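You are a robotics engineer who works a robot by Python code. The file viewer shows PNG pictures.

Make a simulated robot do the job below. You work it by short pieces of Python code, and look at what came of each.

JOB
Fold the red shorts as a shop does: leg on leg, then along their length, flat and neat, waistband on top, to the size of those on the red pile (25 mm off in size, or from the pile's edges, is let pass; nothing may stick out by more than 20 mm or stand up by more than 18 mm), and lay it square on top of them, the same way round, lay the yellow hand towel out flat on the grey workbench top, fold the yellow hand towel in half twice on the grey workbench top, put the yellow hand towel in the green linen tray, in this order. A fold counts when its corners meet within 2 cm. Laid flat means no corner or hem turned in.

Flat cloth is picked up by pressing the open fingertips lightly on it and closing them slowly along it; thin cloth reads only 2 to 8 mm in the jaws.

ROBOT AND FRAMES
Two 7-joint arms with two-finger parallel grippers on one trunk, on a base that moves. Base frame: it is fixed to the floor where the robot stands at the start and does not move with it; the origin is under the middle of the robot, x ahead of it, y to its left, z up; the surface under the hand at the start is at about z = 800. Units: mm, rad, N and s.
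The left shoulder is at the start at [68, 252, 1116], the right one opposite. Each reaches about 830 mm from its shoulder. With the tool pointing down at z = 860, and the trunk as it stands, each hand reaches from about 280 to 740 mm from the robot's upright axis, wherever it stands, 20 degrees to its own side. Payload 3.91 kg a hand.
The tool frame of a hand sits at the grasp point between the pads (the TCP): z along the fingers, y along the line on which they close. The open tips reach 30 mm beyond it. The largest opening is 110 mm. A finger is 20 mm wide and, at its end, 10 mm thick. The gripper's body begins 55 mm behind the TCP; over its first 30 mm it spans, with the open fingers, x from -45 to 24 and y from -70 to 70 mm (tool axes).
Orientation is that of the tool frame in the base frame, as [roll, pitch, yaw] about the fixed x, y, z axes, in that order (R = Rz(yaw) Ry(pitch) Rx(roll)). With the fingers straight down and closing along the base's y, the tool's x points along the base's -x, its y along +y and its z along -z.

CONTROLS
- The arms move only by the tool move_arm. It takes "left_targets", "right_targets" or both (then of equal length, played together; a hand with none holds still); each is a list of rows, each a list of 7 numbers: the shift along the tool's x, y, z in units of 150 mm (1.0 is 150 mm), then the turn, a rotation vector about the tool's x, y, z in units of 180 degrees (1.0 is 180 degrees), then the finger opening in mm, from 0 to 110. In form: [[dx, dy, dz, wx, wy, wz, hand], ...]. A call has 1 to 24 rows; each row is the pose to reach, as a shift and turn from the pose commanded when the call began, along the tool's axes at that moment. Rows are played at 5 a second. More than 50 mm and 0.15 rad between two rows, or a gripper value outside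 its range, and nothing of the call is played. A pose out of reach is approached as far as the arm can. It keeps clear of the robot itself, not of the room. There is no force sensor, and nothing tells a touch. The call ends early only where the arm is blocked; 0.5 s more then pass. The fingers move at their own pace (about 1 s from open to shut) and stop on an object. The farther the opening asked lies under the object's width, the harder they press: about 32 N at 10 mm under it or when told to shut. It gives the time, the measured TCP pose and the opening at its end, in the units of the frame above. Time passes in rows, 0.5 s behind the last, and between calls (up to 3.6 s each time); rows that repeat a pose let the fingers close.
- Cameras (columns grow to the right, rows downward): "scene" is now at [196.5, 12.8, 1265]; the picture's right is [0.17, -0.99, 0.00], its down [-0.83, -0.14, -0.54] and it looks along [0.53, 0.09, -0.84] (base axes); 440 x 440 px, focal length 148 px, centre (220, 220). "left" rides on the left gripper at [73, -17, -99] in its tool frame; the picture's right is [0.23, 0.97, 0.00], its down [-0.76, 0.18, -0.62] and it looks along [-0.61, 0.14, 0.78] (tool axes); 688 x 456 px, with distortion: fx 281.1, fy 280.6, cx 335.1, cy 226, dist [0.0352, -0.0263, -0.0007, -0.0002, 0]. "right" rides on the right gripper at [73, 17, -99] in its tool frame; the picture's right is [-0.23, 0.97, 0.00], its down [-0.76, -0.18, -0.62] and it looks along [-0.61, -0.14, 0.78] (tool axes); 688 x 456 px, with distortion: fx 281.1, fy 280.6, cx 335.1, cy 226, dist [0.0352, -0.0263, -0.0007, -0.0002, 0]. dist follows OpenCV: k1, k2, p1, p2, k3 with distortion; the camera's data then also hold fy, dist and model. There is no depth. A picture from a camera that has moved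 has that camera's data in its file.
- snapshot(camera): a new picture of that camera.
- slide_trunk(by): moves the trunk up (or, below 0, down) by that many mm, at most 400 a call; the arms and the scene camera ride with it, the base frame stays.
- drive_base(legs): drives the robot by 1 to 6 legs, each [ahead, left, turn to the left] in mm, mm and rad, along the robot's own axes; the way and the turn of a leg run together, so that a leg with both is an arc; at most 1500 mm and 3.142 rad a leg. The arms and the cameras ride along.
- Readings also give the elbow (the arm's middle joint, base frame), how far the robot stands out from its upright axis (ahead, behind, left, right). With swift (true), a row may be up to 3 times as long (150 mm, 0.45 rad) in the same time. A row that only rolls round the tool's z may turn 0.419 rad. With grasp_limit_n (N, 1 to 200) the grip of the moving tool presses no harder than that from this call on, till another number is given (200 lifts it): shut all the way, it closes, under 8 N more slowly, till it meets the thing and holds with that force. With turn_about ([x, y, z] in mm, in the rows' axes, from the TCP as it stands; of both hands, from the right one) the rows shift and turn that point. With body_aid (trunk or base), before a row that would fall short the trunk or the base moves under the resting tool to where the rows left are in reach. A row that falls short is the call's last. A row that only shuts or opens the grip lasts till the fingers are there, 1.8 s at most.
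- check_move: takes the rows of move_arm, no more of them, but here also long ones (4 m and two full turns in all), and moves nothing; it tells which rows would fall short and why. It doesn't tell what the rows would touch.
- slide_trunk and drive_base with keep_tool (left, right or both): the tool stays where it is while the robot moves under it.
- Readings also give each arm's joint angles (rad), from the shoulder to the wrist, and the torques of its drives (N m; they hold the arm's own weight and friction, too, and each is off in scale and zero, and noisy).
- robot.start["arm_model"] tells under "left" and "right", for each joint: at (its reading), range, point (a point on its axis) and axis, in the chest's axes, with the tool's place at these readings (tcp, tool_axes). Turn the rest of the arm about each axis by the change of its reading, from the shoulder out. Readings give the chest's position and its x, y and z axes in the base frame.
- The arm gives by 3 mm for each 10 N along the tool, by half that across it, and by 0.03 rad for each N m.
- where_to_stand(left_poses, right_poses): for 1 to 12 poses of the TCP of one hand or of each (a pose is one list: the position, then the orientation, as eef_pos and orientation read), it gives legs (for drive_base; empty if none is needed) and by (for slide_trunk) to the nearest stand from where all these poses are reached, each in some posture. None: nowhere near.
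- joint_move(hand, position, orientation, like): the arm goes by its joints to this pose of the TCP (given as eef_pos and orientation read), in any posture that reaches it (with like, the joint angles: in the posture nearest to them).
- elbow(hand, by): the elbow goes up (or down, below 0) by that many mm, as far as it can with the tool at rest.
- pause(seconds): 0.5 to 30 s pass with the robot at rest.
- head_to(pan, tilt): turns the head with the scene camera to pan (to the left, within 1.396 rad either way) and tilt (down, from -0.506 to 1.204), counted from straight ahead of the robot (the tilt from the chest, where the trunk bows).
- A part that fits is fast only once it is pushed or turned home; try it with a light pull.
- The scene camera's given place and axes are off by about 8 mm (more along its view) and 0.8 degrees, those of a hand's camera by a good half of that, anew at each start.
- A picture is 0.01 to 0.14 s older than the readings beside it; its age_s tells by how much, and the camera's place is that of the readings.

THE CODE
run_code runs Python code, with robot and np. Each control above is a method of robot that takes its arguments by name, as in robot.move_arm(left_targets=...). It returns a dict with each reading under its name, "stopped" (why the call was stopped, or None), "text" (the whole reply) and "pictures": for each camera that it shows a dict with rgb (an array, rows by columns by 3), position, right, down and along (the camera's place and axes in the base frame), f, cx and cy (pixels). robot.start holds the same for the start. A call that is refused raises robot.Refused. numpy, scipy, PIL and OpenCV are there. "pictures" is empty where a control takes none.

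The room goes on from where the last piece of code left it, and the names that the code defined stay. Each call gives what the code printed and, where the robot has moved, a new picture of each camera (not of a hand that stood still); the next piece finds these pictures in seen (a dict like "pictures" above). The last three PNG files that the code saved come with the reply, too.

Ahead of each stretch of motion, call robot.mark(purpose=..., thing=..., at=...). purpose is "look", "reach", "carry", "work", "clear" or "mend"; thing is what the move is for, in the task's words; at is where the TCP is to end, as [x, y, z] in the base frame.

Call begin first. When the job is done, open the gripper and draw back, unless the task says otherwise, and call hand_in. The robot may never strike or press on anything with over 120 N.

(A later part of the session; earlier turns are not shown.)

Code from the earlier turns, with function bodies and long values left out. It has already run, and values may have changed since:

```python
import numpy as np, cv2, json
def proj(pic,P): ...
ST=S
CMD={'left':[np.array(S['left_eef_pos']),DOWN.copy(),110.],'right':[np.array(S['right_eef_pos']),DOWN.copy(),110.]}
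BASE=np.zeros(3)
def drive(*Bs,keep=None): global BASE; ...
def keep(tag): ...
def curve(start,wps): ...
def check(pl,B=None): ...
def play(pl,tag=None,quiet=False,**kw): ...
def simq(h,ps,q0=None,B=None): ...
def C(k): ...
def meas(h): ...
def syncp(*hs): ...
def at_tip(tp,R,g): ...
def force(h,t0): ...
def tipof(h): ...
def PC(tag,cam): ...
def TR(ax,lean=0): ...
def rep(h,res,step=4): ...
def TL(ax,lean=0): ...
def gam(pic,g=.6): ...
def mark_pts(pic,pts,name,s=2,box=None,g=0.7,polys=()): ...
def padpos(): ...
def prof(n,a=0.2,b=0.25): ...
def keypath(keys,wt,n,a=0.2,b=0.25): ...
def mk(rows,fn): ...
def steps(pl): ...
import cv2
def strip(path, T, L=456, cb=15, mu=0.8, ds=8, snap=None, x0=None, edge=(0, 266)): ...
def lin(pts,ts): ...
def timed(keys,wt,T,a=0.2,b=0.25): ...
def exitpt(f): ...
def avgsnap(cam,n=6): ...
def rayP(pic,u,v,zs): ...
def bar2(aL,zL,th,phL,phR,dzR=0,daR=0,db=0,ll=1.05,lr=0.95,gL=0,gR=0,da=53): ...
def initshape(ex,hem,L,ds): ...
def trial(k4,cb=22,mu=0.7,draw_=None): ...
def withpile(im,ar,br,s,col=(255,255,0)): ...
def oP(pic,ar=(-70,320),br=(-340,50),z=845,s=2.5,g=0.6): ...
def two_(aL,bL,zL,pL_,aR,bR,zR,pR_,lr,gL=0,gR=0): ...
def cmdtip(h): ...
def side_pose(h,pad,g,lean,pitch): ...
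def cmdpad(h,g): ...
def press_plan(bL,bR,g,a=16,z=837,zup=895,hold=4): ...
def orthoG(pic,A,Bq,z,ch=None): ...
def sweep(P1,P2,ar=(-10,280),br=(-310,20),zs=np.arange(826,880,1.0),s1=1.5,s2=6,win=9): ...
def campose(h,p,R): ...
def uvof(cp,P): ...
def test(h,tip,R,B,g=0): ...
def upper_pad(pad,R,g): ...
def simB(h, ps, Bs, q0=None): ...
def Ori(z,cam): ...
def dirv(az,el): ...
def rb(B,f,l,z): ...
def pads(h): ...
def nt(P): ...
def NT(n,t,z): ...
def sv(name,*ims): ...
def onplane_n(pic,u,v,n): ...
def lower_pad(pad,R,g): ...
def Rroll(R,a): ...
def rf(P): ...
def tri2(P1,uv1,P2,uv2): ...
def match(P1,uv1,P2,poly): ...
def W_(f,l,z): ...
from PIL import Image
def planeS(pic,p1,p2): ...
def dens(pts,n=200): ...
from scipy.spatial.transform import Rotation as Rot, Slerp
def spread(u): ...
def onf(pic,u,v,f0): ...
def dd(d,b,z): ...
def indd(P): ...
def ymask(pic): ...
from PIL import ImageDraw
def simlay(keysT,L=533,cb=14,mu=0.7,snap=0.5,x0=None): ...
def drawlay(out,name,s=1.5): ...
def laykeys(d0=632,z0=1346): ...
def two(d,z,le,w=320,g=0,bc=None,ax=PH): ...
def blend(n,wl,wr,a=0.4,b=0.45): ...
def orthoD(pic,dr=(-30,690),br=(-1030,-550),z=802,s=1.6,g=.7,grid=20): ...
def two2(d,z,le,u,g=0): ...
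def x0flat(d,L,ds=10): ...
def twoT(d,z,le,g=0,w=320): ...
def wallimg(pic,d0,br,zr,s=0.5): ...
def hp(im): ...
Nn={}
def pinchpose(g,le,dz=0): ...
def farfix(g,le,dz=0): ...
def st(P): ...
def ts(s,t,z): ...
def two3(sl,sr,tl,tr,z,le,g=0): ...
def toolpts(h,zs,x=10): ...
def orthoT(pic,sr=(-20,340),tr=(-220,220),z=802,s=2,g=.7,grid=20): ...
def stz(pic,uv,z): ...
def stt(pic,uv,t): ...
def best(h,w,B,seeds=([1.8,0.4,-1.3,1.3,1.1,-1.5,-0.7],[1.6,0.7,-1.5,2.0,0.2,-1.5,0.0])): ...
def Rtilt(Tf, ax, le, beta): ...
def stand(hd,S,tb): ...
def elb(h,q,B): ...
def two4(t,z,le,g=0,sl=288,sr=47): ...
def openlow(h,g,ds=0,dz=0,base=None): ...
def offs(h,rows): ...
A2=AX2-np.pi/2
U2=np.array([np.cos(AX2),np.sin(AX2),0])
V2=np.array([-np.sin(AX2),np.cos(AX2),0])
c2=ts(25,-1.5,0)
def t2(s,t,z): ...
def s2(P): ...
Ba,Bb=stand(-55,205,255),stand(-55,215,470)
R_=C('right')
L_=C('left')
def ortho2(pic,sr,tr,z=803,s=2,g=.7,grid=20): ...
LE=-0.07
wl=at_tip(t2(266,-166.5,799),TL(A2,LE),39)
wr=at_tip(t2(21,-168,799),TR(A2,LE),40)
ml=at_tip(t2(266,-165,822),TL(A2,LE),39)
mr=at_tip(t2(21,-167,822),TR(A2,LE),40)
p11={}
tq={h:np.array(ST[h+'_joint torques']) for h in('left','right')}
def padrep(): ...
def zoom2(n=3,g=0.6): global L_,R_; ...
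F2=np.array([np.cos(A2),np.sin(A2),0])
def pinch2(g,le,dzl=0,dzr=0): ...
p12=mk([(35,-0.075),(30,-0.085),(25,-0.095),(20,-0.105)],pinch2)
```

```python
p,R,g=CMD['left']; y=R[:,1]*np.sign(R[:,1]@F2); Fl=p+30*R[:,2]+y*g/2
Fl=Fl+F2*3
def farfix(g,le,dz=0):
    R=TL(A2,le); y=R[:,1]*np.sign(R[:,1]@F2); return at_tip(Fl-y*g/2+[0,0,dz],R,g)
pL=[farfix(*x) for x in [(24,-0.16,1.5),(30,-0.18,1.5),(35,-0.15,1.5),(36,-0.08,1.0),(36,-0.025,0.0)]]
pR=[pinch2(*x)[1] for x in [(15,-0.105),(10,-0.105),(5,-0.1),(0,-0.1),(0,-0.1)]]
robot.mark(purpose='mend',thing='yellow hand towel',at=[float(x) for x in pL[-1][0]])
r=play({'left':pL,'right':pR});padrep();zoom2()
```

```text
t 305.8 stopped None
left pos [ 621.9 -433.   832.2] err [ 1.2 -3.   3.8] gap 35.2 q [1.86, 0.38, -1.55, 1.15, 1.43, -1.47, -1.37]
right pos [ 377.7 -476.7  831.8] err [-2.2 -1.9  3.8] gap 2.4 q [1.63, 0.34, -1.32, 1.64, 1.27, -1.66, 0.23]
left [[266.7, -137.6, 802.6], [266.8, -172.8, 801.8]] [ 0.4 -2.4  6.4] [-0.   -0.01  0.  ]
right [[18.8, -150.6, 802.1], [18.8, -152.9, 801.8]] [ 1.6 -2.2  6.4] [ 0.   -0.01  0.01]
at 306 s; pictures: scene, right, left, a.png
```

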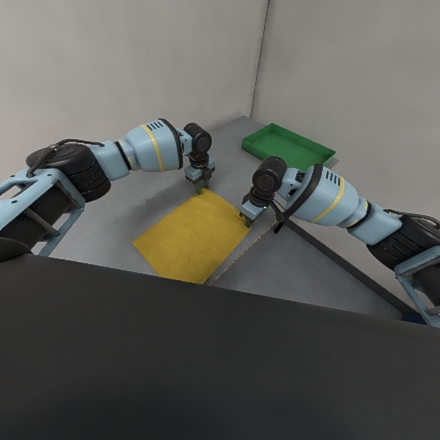

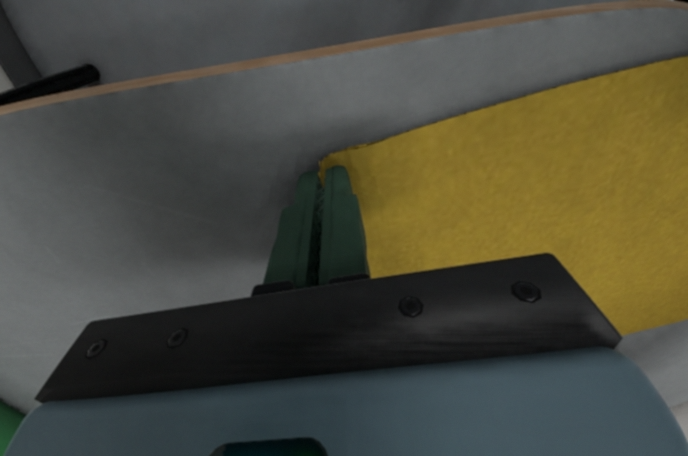

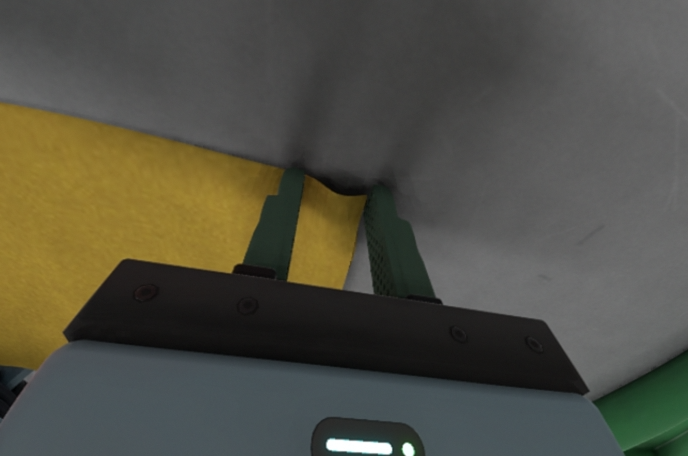

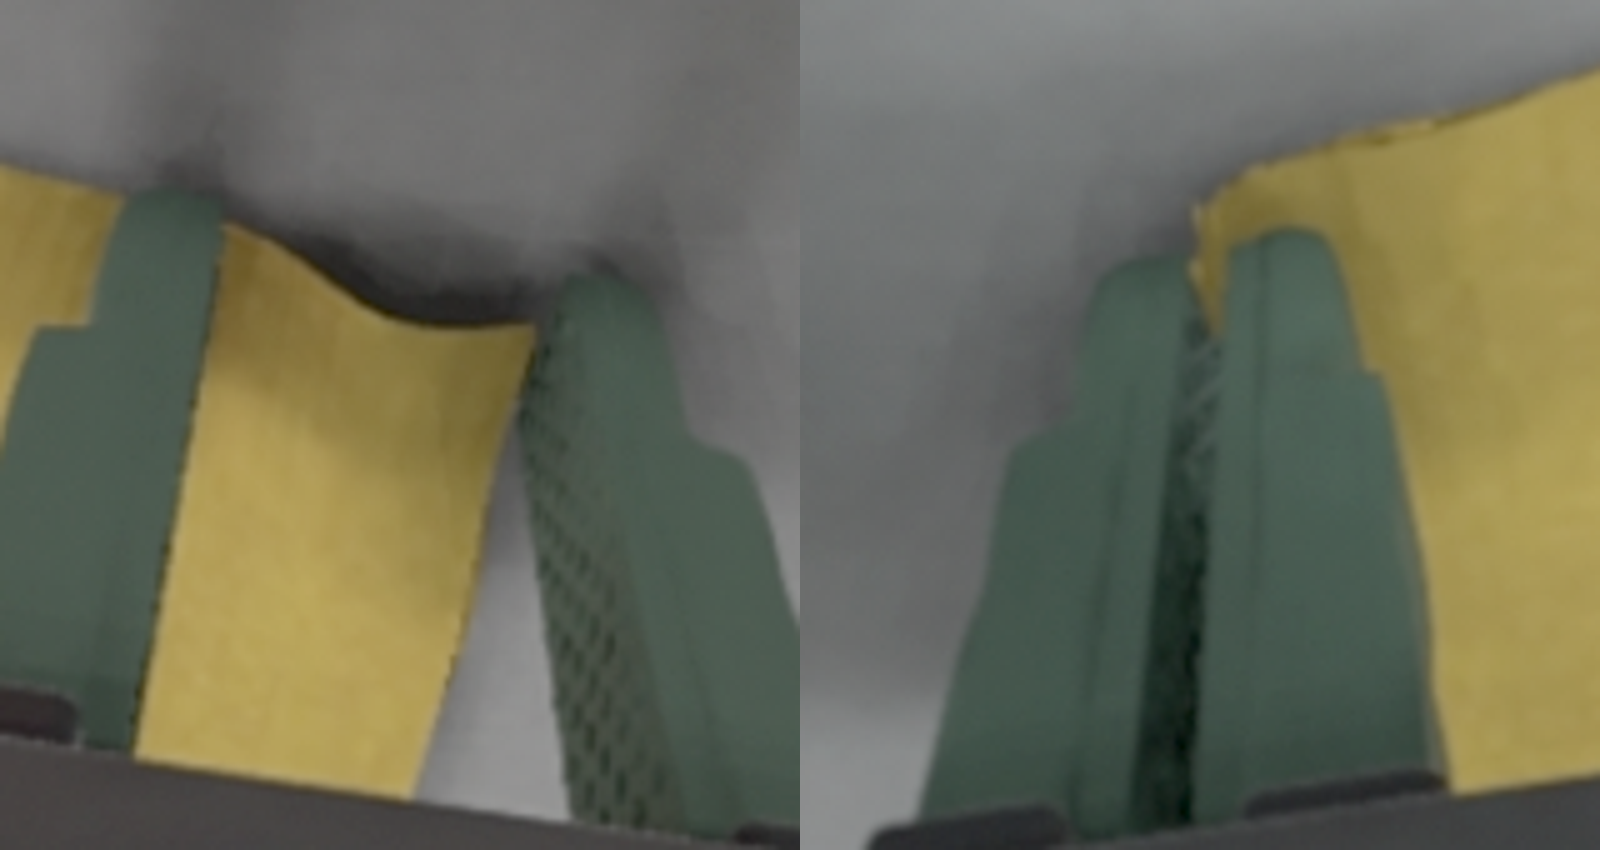

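```python
p,R,g=CMD['left']; y=R[:,1]*np.sign(R[:,1]@F2); Nn['left']=p+30*R[:,2]-y*g/2
pL=[pinch2(*x)[0] for x in [(31,-0.028),(26,-0.032),(21,-0.036),(16,-0.04),(11,-0.045),(6,-0.05),(0,-0.05),(0,-0.05)]]
robot.mark(purpose='reach',thing='yellow hand towel',at=[float(x) for x in pL[-1][0]])
r=play({'left':pL});padrep();zoom2()
seen['scene']=avgsnap('scene',5);S_=C('scene')
sv('b.png',ortho2(S_,(-30,320),(-220,220),s=1.9),ortho2(PC('pre2','scene'),(-30,320),(-220,220),s=1.9))
```

```text
t 312.6 stopped None
left pos [ 618.1 -417.8  831. ] err [ 0.1 -2.6  2.3] gap 7.3 q [1.86, 0.43, -1.55, 1.22, 1.42, -1.49, -1.34]
right pos [ 377.7 -476.6  831.8] err [-2.2 -1.8  3.8] gap 2.4 q [1.63, 0.34, -1.32, 1.64, 1.27, -1.66, 0.23]
left [[265.8, -135.3, 801.2], [265.9, -142.6, 800.9]] [ 2.1 -3.5  4.3] [-0.01 -0.01  0.  ]
right [[18.8, -150.5, 802.1], [18.8, -152.8, 801.8]] [ 2.  -1.7  5.8] [ 0.   -0.01  0.01]
at 313 s; pictures: scene, left, a.png, b.png
```

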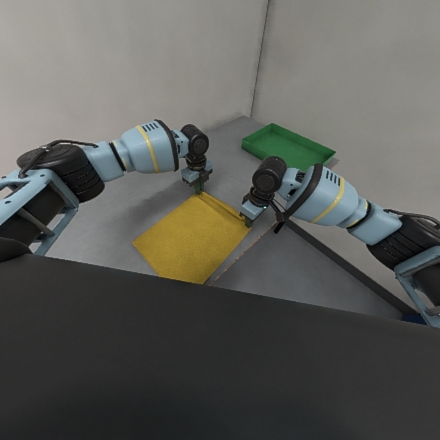

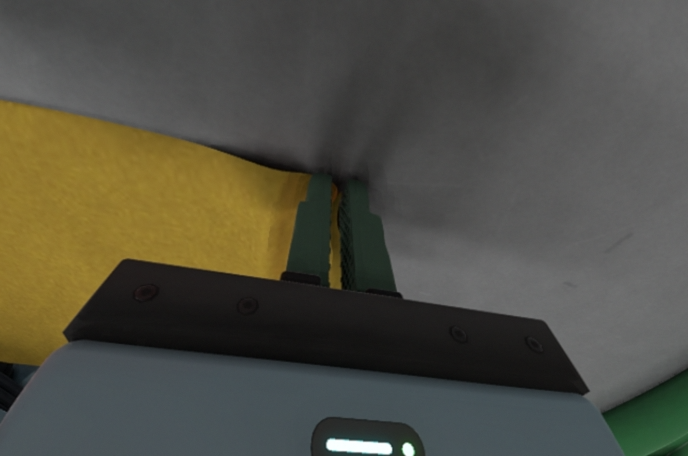

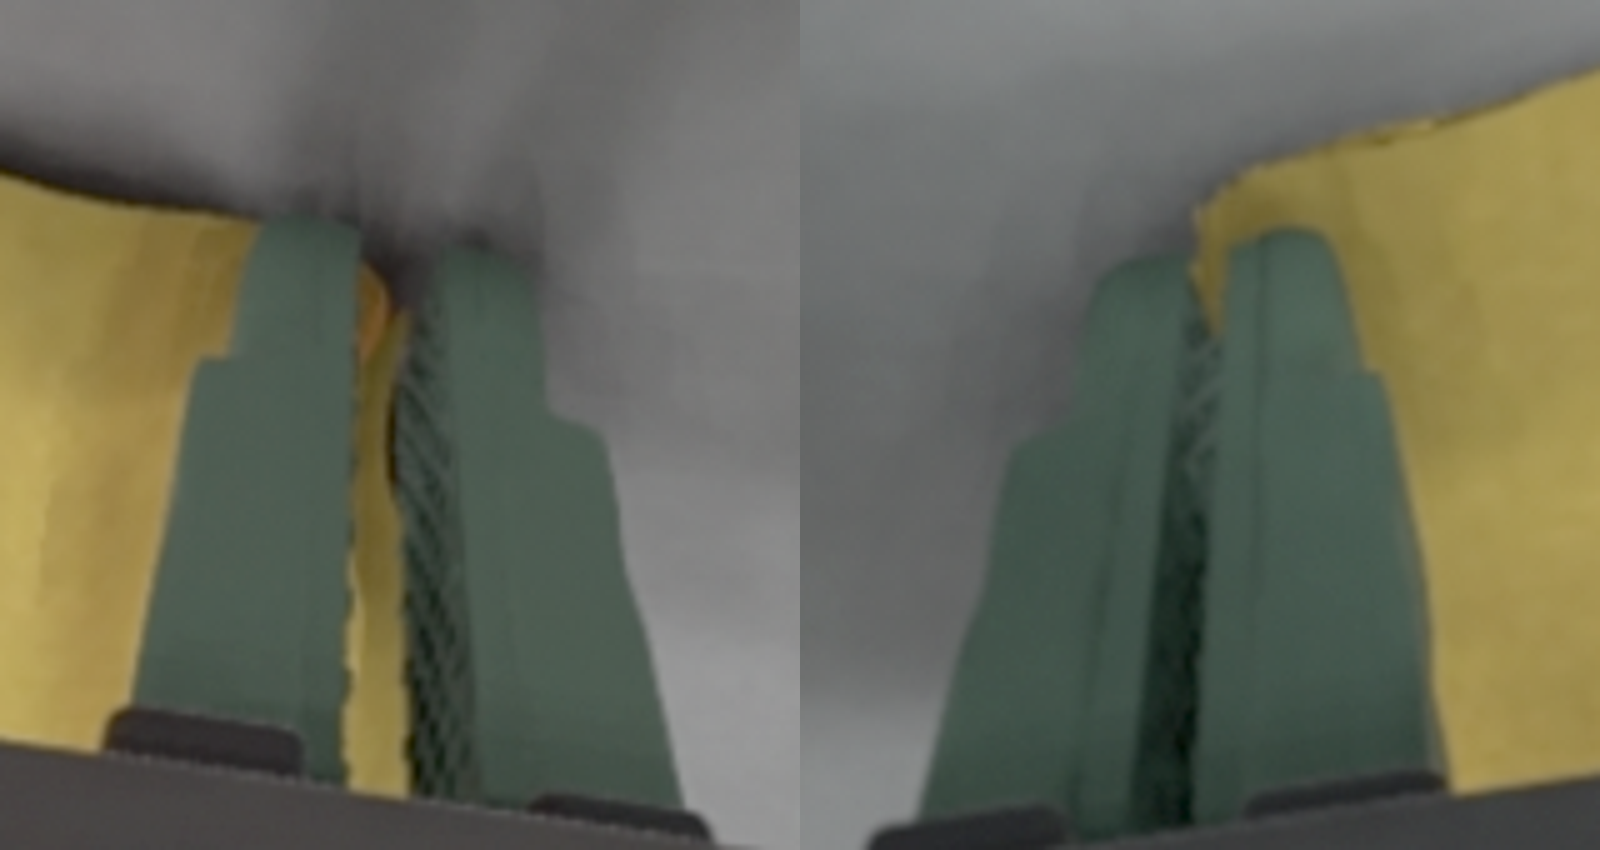

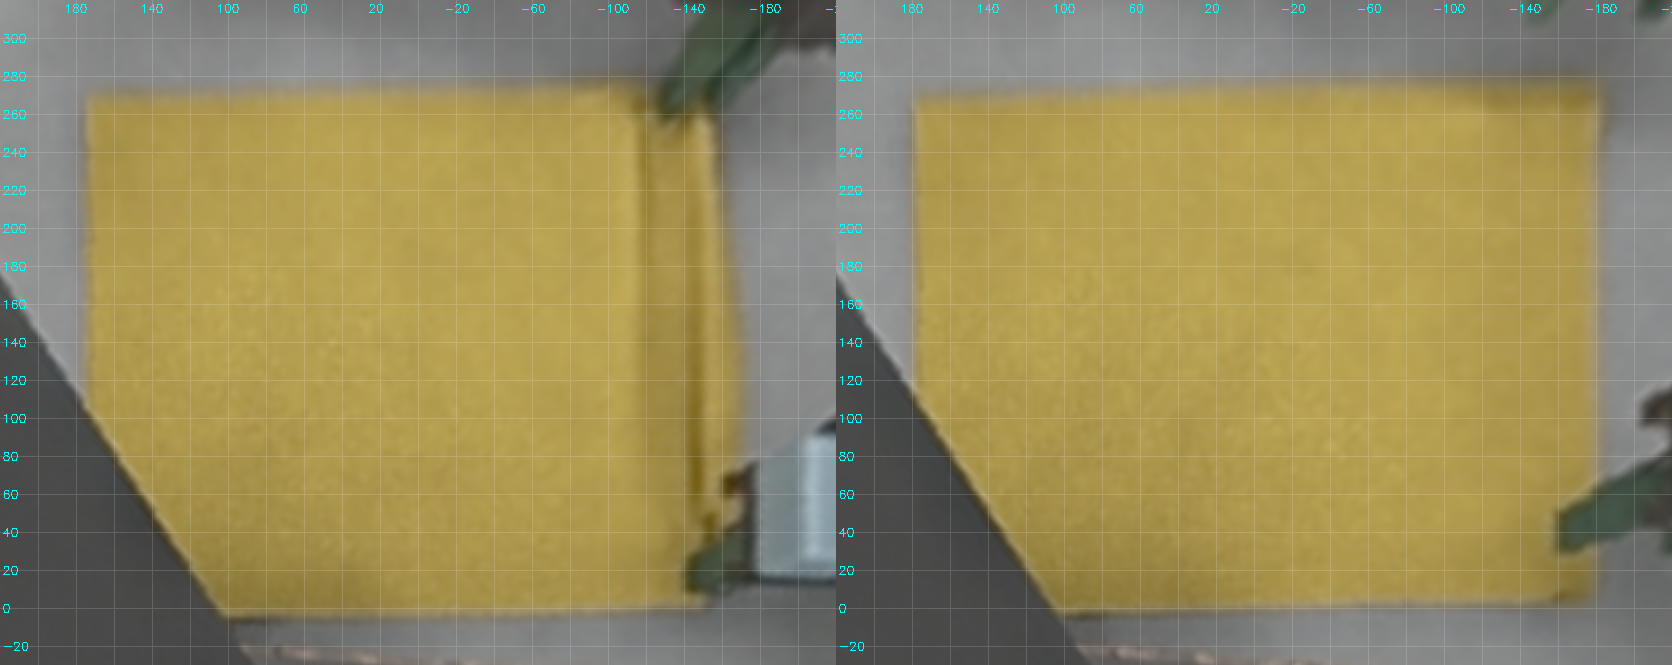

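```python
def simfold(keys,L=325,cb=14,mu=0.8,n=24,tg=-149):
    rows=keypath(keys,(1,1,0),n,0.15,0.3)
    seq=[keys[0]]*2+list(rows)+[rows[-1]]*2
    out=simlay([(0.2*i,-s[0],s[1],s[2]) for i,s in enumerate(seq)],L=L,cb=cb,mu=mu,snap=0.2,x0=x0flat(-tg,L))
    return out
def k2(ap,off):
    return [(-149,803,-0.05),(-137,820,0.05),(-100,858,0.25),(-45,ap-12,0.4),(10,ap,0.5),(60,805+off-60,0.55),(105,805+off-105,0.6),(138,822,0.65)]
for cb in (12,16,22):
    for ap,off in((905,150),(915,157),(928,162)):
        out=simfold(k2(ap,off),cb=cb)
        print(cb,ap,[(round(-X[1,0]),round(-X[:,0].max())) for t,X in out[12::2]],'free end',round(-out[-1][1][-1,0]))
out=simfold(k2(915,157),cb=16)
s=4;im=Image.new('RGB',(int(380*s),int(150*s)),'white');d=ImageDraw.Draw(im)
for i,(t,X) in enumerate(out): d.line([((p[0]+190)*s,(970-p[1])*s) for p in X],fill=(int(255*i/len(out)),0,255-int(255*i/len(out))))
im.save('a.png')
```

```text
12 905 [(-15, -45), (20, -31), (55, -6), (82, -1), (105, 2), (125, 2), (136, 2), (138, 3)] free end 177
12 915 [(-15, -39), (21, -25), (56, -6), (84, 4), (107, 4), (126, 4), (137, 4), (138, 4)] free end 177
12 928 [(-17, -31), (21, -18), (56, -6), (84, 5), (108, 5), (127, 5), (137, 5), (138, 5)] free end 177
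16 905 [(-15, -48), (20, -33), (55, -16), (82, 3), (105, 4), (125, 2), (137, 3), (138, 4)] free end 177
16 915 [(-15, -41), (21, -28), (56, -15), (84, 5), (107, 5), (126, 5), (137, 5), (138, 5)] free end 177
16 928 [(-17, -33), (21, -21), (56, -14), (84, 5), (108, 6), (127, 6), (137, 6), (138, 6)] free end 177
22 905 [(-15, -49), (20, -35), (55, -23), (82, -12), (105, -1), (125, 0), (136, 6), (138, 6)] free end 177
22 915 [(-15, -43), (21, -30), (56, -20), (84, -11), (107, 4), (126, 4), (137, 6), (138, 6)] free end 177
22 928 [(-17, -35), (21, -23), (56, -18), (84, -10), (108, 6), (127, 6), (137, 6), (138, 6)] free end 177
at 313 s; pictures: a.png
```

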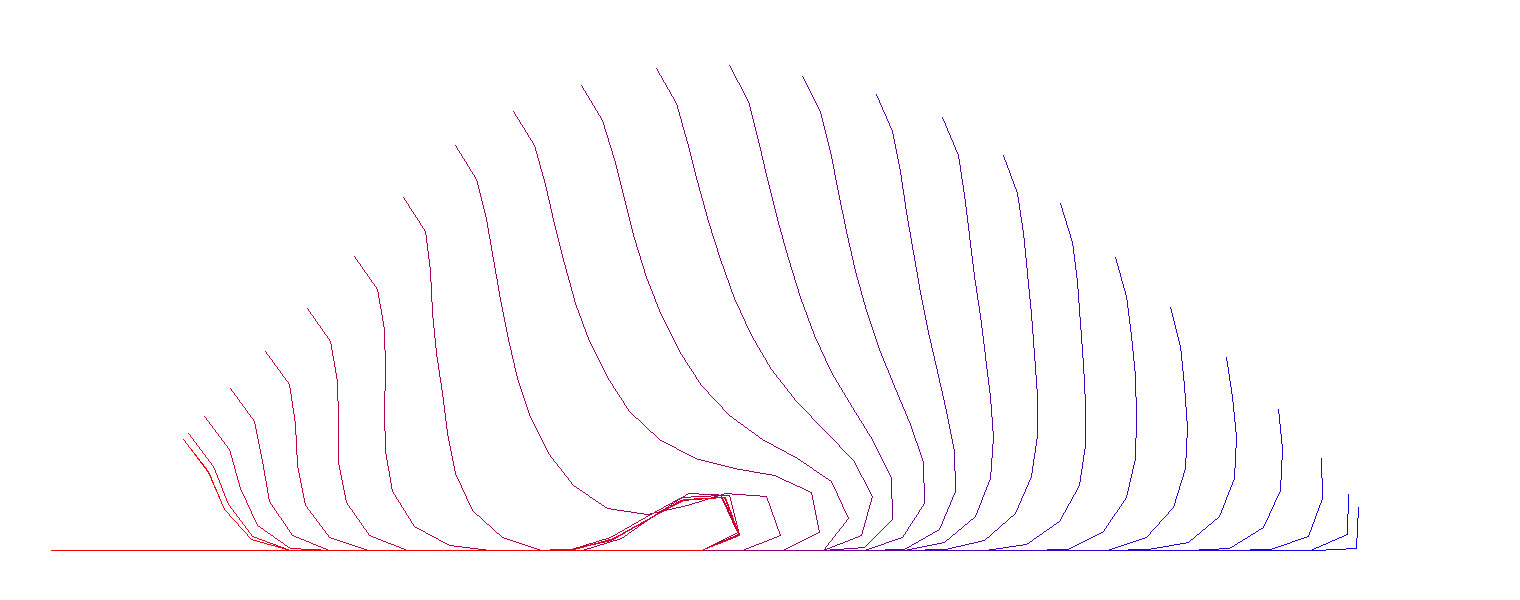

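```python
l0=s2(CMD['left'][0]+30*CMD['left'][1][:,2]);r0=s2(CMD['right'][0]+30*CMD['right'][1][:,2]);print(l0,r0)
def two5(tl,tr,sl,sr,z,ll,lr,g=0): return at_tip(t2(sl,tl,z),TL(A2,ll),g),at_tip(t2(sr,tr,z),TR(A2,lr),g)
kA=[(l0[1],r0[1],l0[0],r0[0],798.5,-0.05,-0.1),(-134,-140,266,20,818,0.03,-0.02),(-101,-102,265.5,19.5,856,0.22,0.12),(-52,-53,265,19,899,0.42,0.25)]
pa=mk(keypath(kA,(0.5,0.5,0,0,1,0,0),9,0.3,0.35),two5);steps(pa);check(pa)
Bb=stand(-55,220,470)
kB=[kA[-1],(8,7,264.5,18,915,0.55,0.35),(58,57,264,17,902,0.62,0.42),(103,102,263.5,16.5,857,0.68,0.47),(133,131,263,16,827,0.72,0.5)]
pb=mk(keypath(kB,(0.5,0.5,0,0,1,0,0),12,0.3,0.35),two5)
for h in pa:
    q=rep(h,simq(h,pa[h]))
    q=rep(h,simB(h,[pa[h][-1]]*6,np.linspace(BASE,Bb,6),q))
    q=rep(h,simB(h,pb[h],Bb,q));print(indd(elb(h,q,Bb)))
check(pb,Bb)
```

```text
[ 266.  -136.2  798.8] [  21.  -150.3  798.2]
left rows 9 max step 22.2 mm 0.075 rad
right rows 9 max step 22.4 mm 0.058 rad
rows 9 | every row is in reach
left maxerr 0.0 minmargin [1.09 0.85 1.02 0.48 1.43 0.52 1.67] maxstep 0.15 end [ 1.87  0.99 -1.41  2.04  1.29 -1.24 -1.09]
left maxerr 0.0 minmargin [1.03 0.79 1.15 0.48 1.53 0.76 1.66] maxstep 0.22 end [ 1.93  0.39 -1.41  1.18  1.33 -1.22 -1.35]
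left maxerr 0.0 minmargin [1.04 0.82 1.13 0.44 1.54 0.8  1.68] maxstep 0.15 end [ 1.59  1.06 -1.43  2.08  0.83 -0.82 -0.93]
[ 343.9 -212.8 1041.1]
right maxerr 0.0 minmargin [1.16 0.51 1.18 0.55 1.6  0.02 2.25] maxstep 0.08 end [ 1.81  0.11 -1.38  1.96  1.21 -1.99  0.75]
right maxerr 0.0 minmargin [1.09 0.51 1.18 0.55 1.65 0.02 2.25] maxstep 0.12 end [ 1.88  0.37 -1.36  1.6   1.15 -1.77  0.16]
right maxerr 0.0 minmargin [1.07 0.48 0.94 0.56 1.71 0.02 2.22] maxstep 0.09 end [ 1.74  0.08 -1.62  1.95  0.9  -1.99  0.78]
[-181.3 -803.8 1015.5]
rows 12 | every row is in reach
at 313 s; pictures: scene
```

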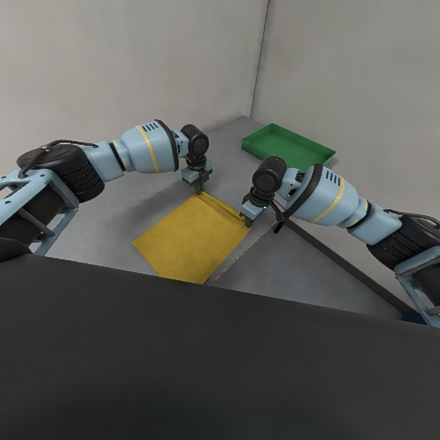

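```python
robot.mark(purpose='work',thing='yellow hand towel',at=[float(x) for x in pa['left'][-1][0]])
r=play(pa);padrep();zoom2()
seen['scene']=avgsnap('scene',5);S_=C('scene');keep('f2mid')
mark_pts(S_,[],'b.png',s=8,box=(110,140,280,295),g=0.8)
```

```text
t 314.9 stopped None
left pos [ 600.2 -323.2  925.9] err [ 0.8 -4.1 -0.5] gap 4.0 q [1.88, 0.98, -1.43, 2.03, 1.28, -1.24, -1.08]
right pos [ 354.5 -370.8  929.3] err [-4.  -1.6  1.2] gap 2.4 q [2.06, 0.14, -1.6, 1.98, 1.39, -1.72, 0.83]
left [[265.2, -58.0, 899.3], [265.2, -54.3, 897.7]] [-1.   2.5  6.7] [ 0.   -0.01  0.  ]
right [[15.0, -55.0, 900.5], [15.0, -52.7, 899.9]] [-3.8  1.7  5.3] [ 0.   -0.    0.01]
at 315 s; pictures: scene, right, left, a.png, b.png
```

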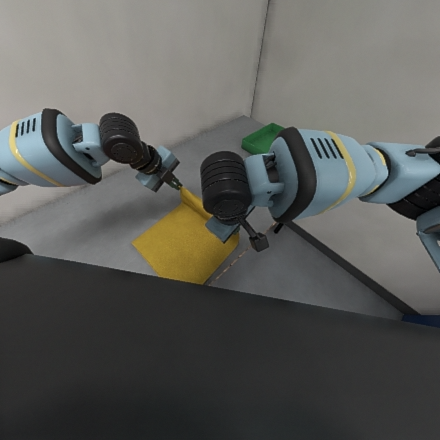

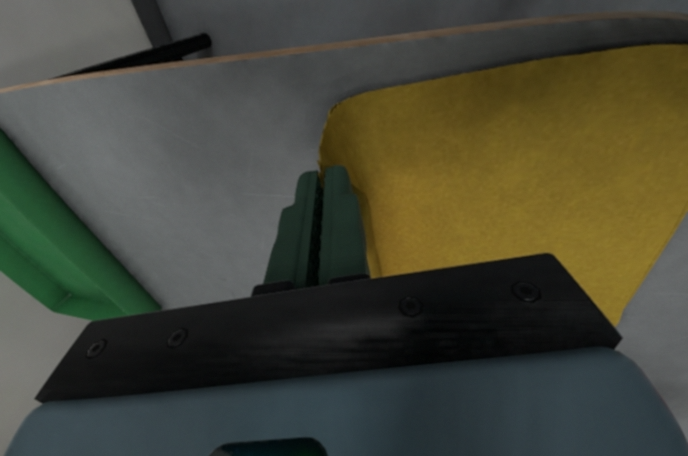

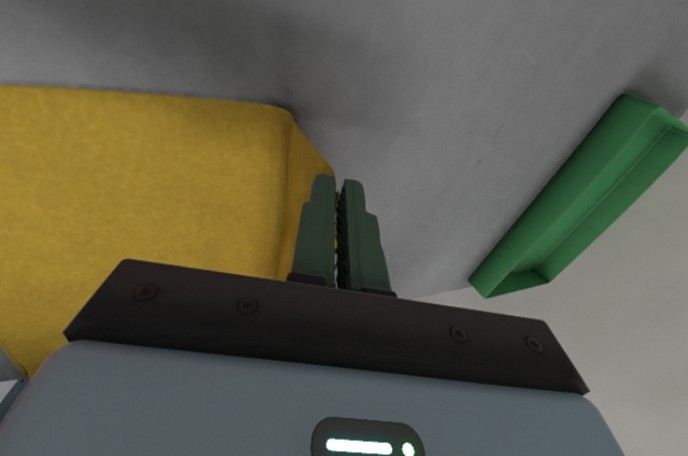

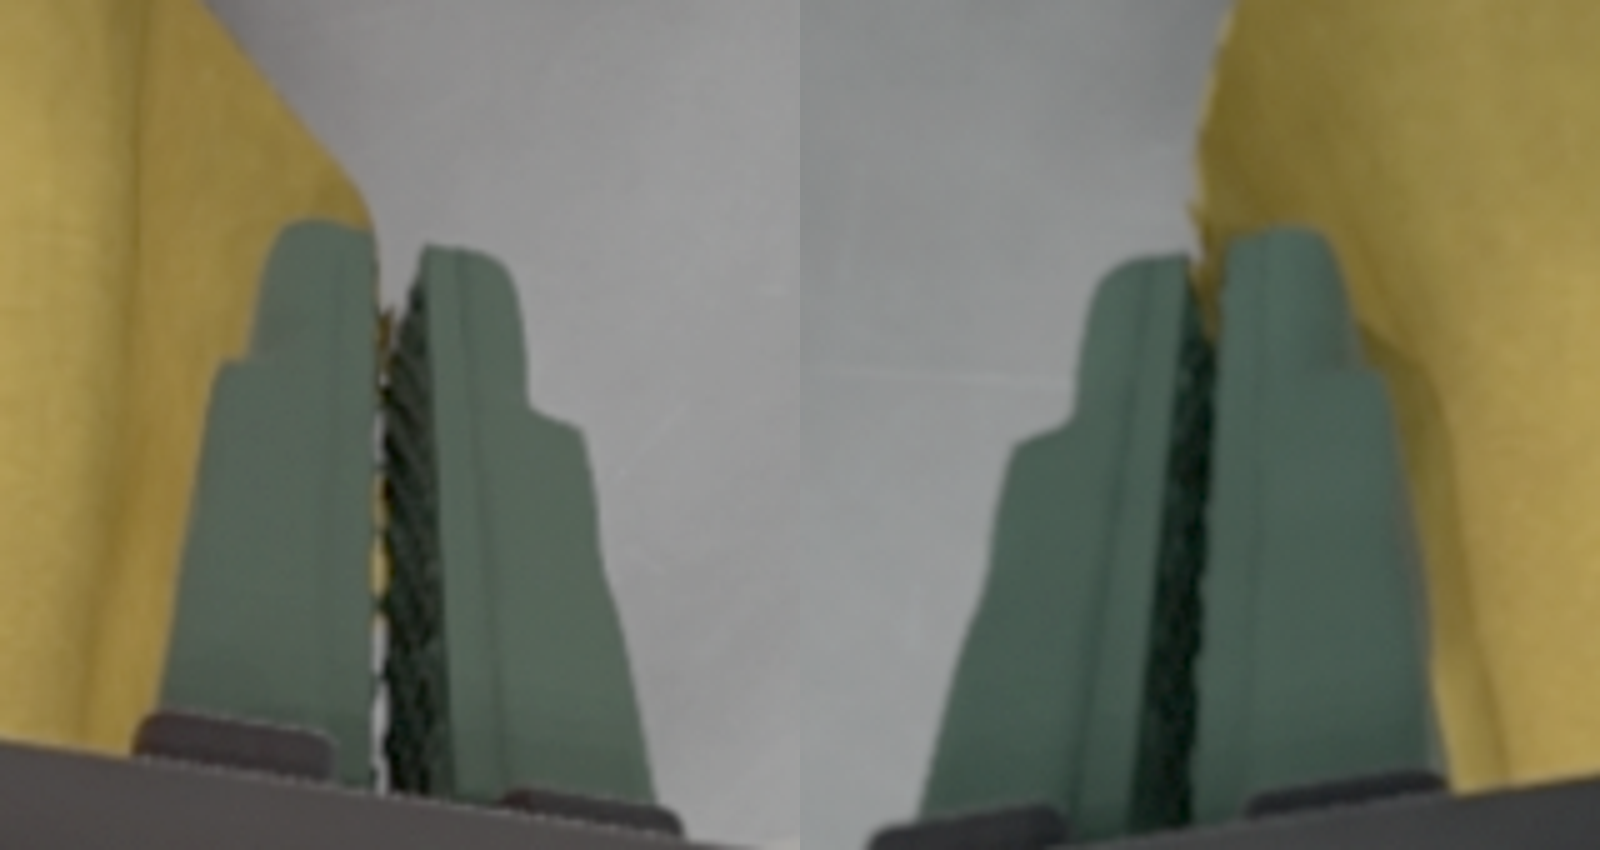

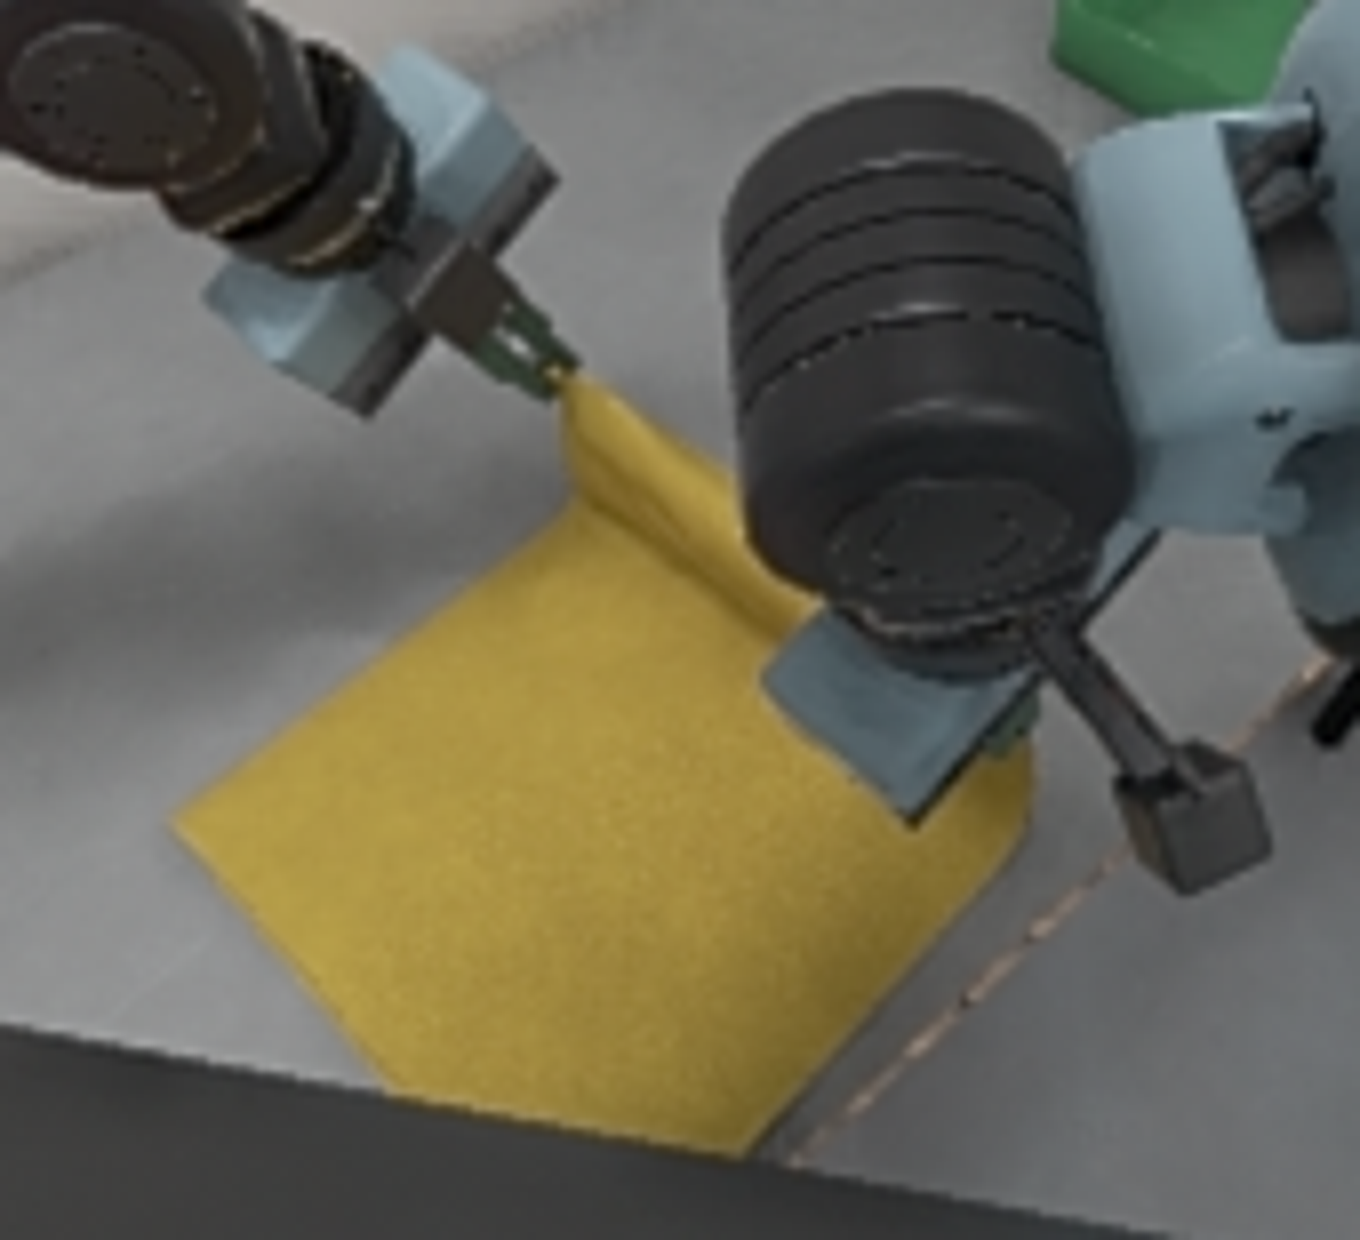

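```python
pe=mk([(-47,-48,263.5,21,902,0.43,0.26),(-44,-45,262,22,904,0.44,0.27)],two5)
r=play(pe,quiet=True);padrep()
robot.mark(purpose='work',thing='yellow hand towel',at=[float(x) for x in CMD['left'][0]])
r=drive(Bb,keep='both');padrep()
print(BASE,Bb)
```

```text
left [[262.0, -46.5, 904.2], [262.0, -43.0, 902.6]] [-1.2  0.7  7.7] [-0.   -0.01  0.  ]
right [[18.0, -47.3, 905.2], [18.0, -45.0, 904.6]] [-5.6  2.6  6.9] [ 0.   -0.    0.01]
t 321.0 stopped None
left pos [ 593.4 -312.   930.4] err [-1.5 -0.8 -0.7] gap 3.9 q [1.93, 0.42, -1.42, 1.26, 1.3, -1.2, -1.3]
right pos [ 354.6 -362.6  933.4] err [-5.3 -2.4  0.5] gap 2.4 q [2.06, 0.38, -1.6, 1.63, 1.32, -1.6, 0.24]
left [[260.8, -46.4, 904.2], [260.8, -42.8, 902.5]] [ 0.5 -1.7 -1.1] [-0.   -0.02  0.  ]
right [[16.5, -47.3, 904.7], [16.5, -45.0, 904.1]] [-2.7  4.7  0.2] [ 0.01 -0.    0.01]
[ 44.13 109.47  -0.82] [ 45.23 108.1   -0.82]
at 321 s; pictures: scene, right, left
```

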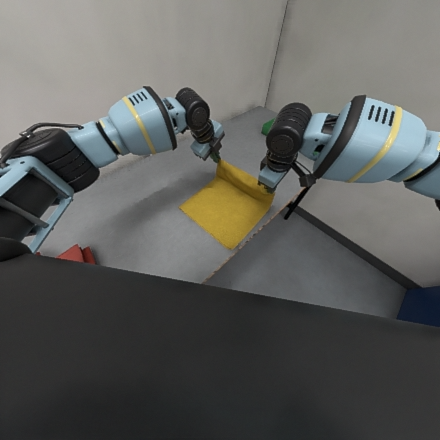

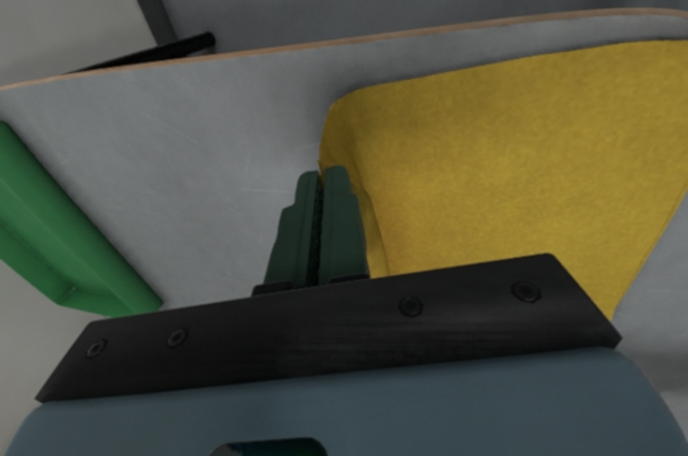

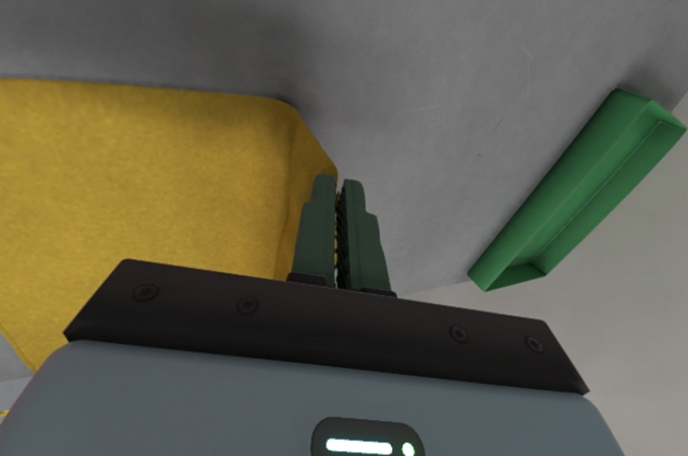

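```python
syncp()
for c in ['right','left','scene']:
    seen[c]=avgsnap(c,6)
keep('f2mid2')
R_=C('right');L_=C('left');S_=C('scene')
sv('a.png',ortho2(S_,(-30,310),(-70,210),z=804,s=2.6),ortho2(L_,(-30,310),(-70,210),z=804,s=2.6))
Image.fromarray(ortho2(R_,(-30,310),(-70,210),z=804,s=2.6)).save('b.png')
```

```text
at 321 s; pictures: a.png, b.png
```

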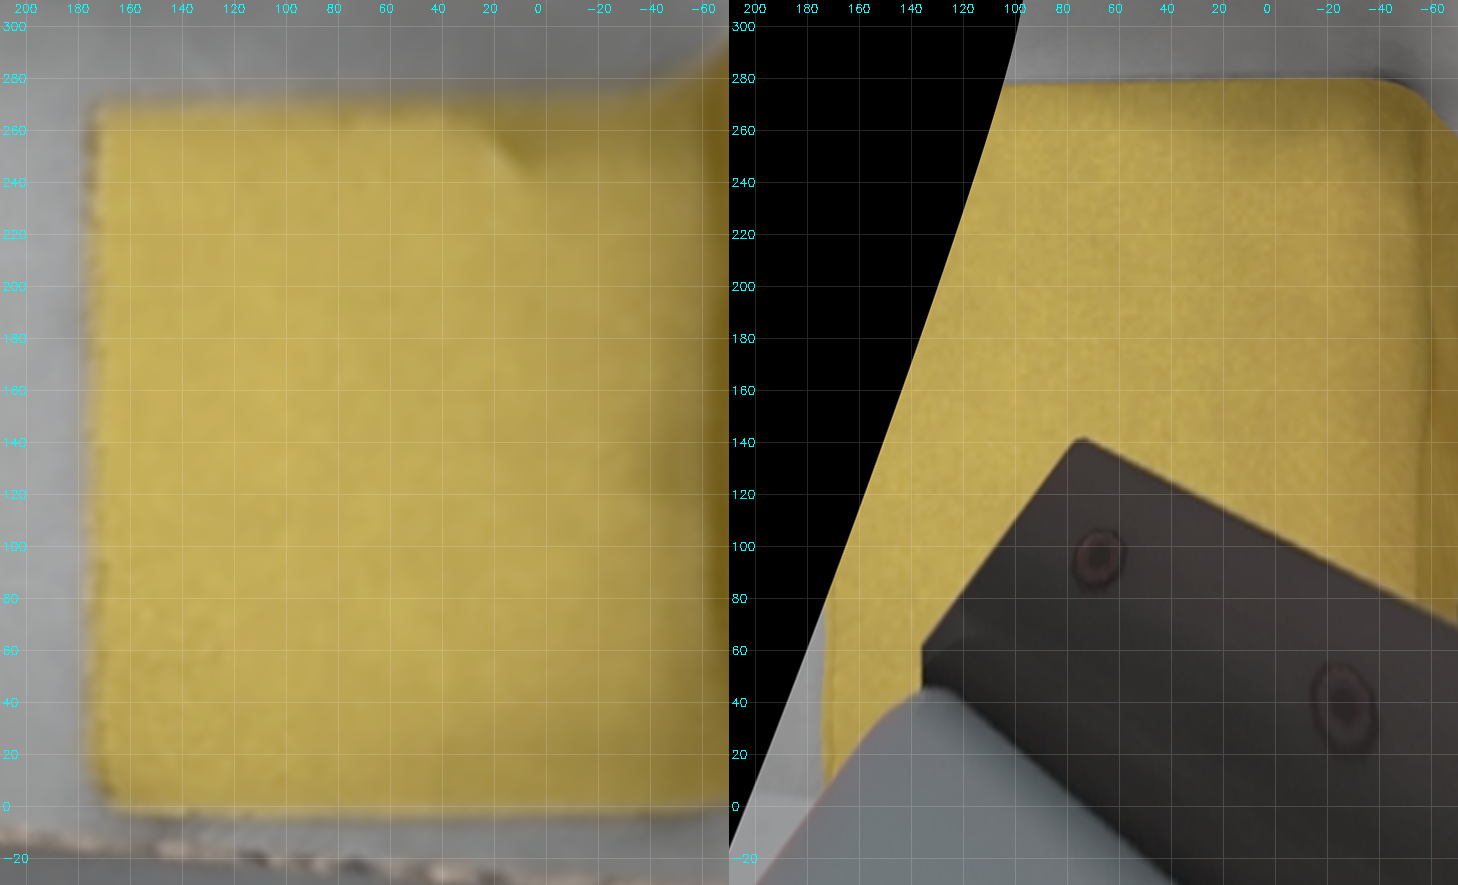

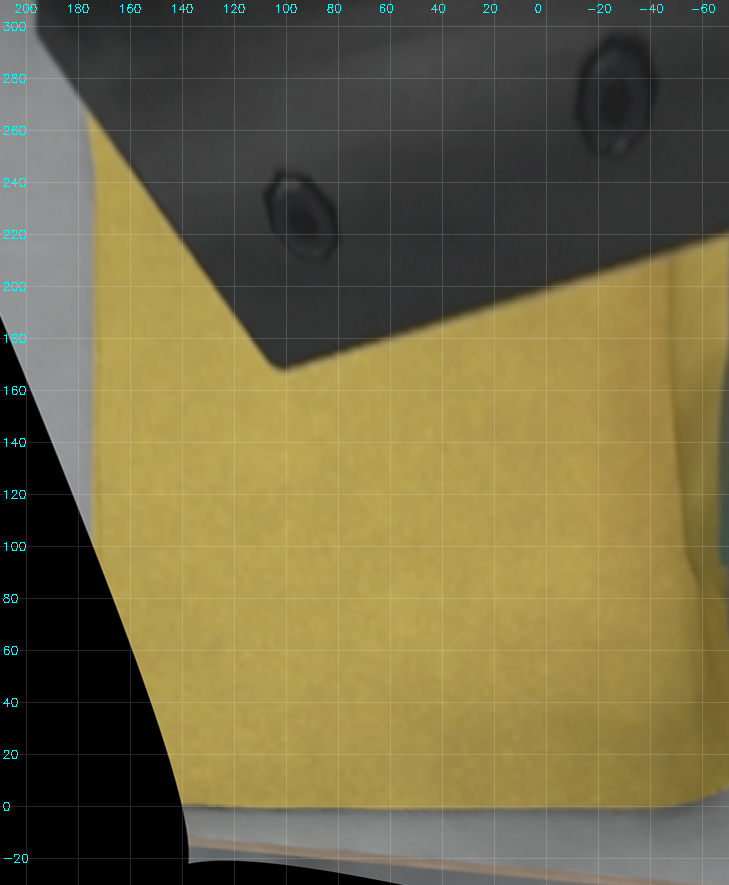

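```python
seen['scene']=avgsnap('scene',12);S_=C('scene')
mark_pts(S_,[tipof('left'),tipof('right')],'a.png',s=14,box=(190,135,290,225),g=0.8)
sv('b.png',mark_pts(L_,[],None,s=4.5,box=(220,70,400,300),g=0.6),mark_pts(R_,[],None,s=4.5,box=(270,60,450,290),g=0.6))
```

```text
at 321 s; pictures: a.png, b.png
```

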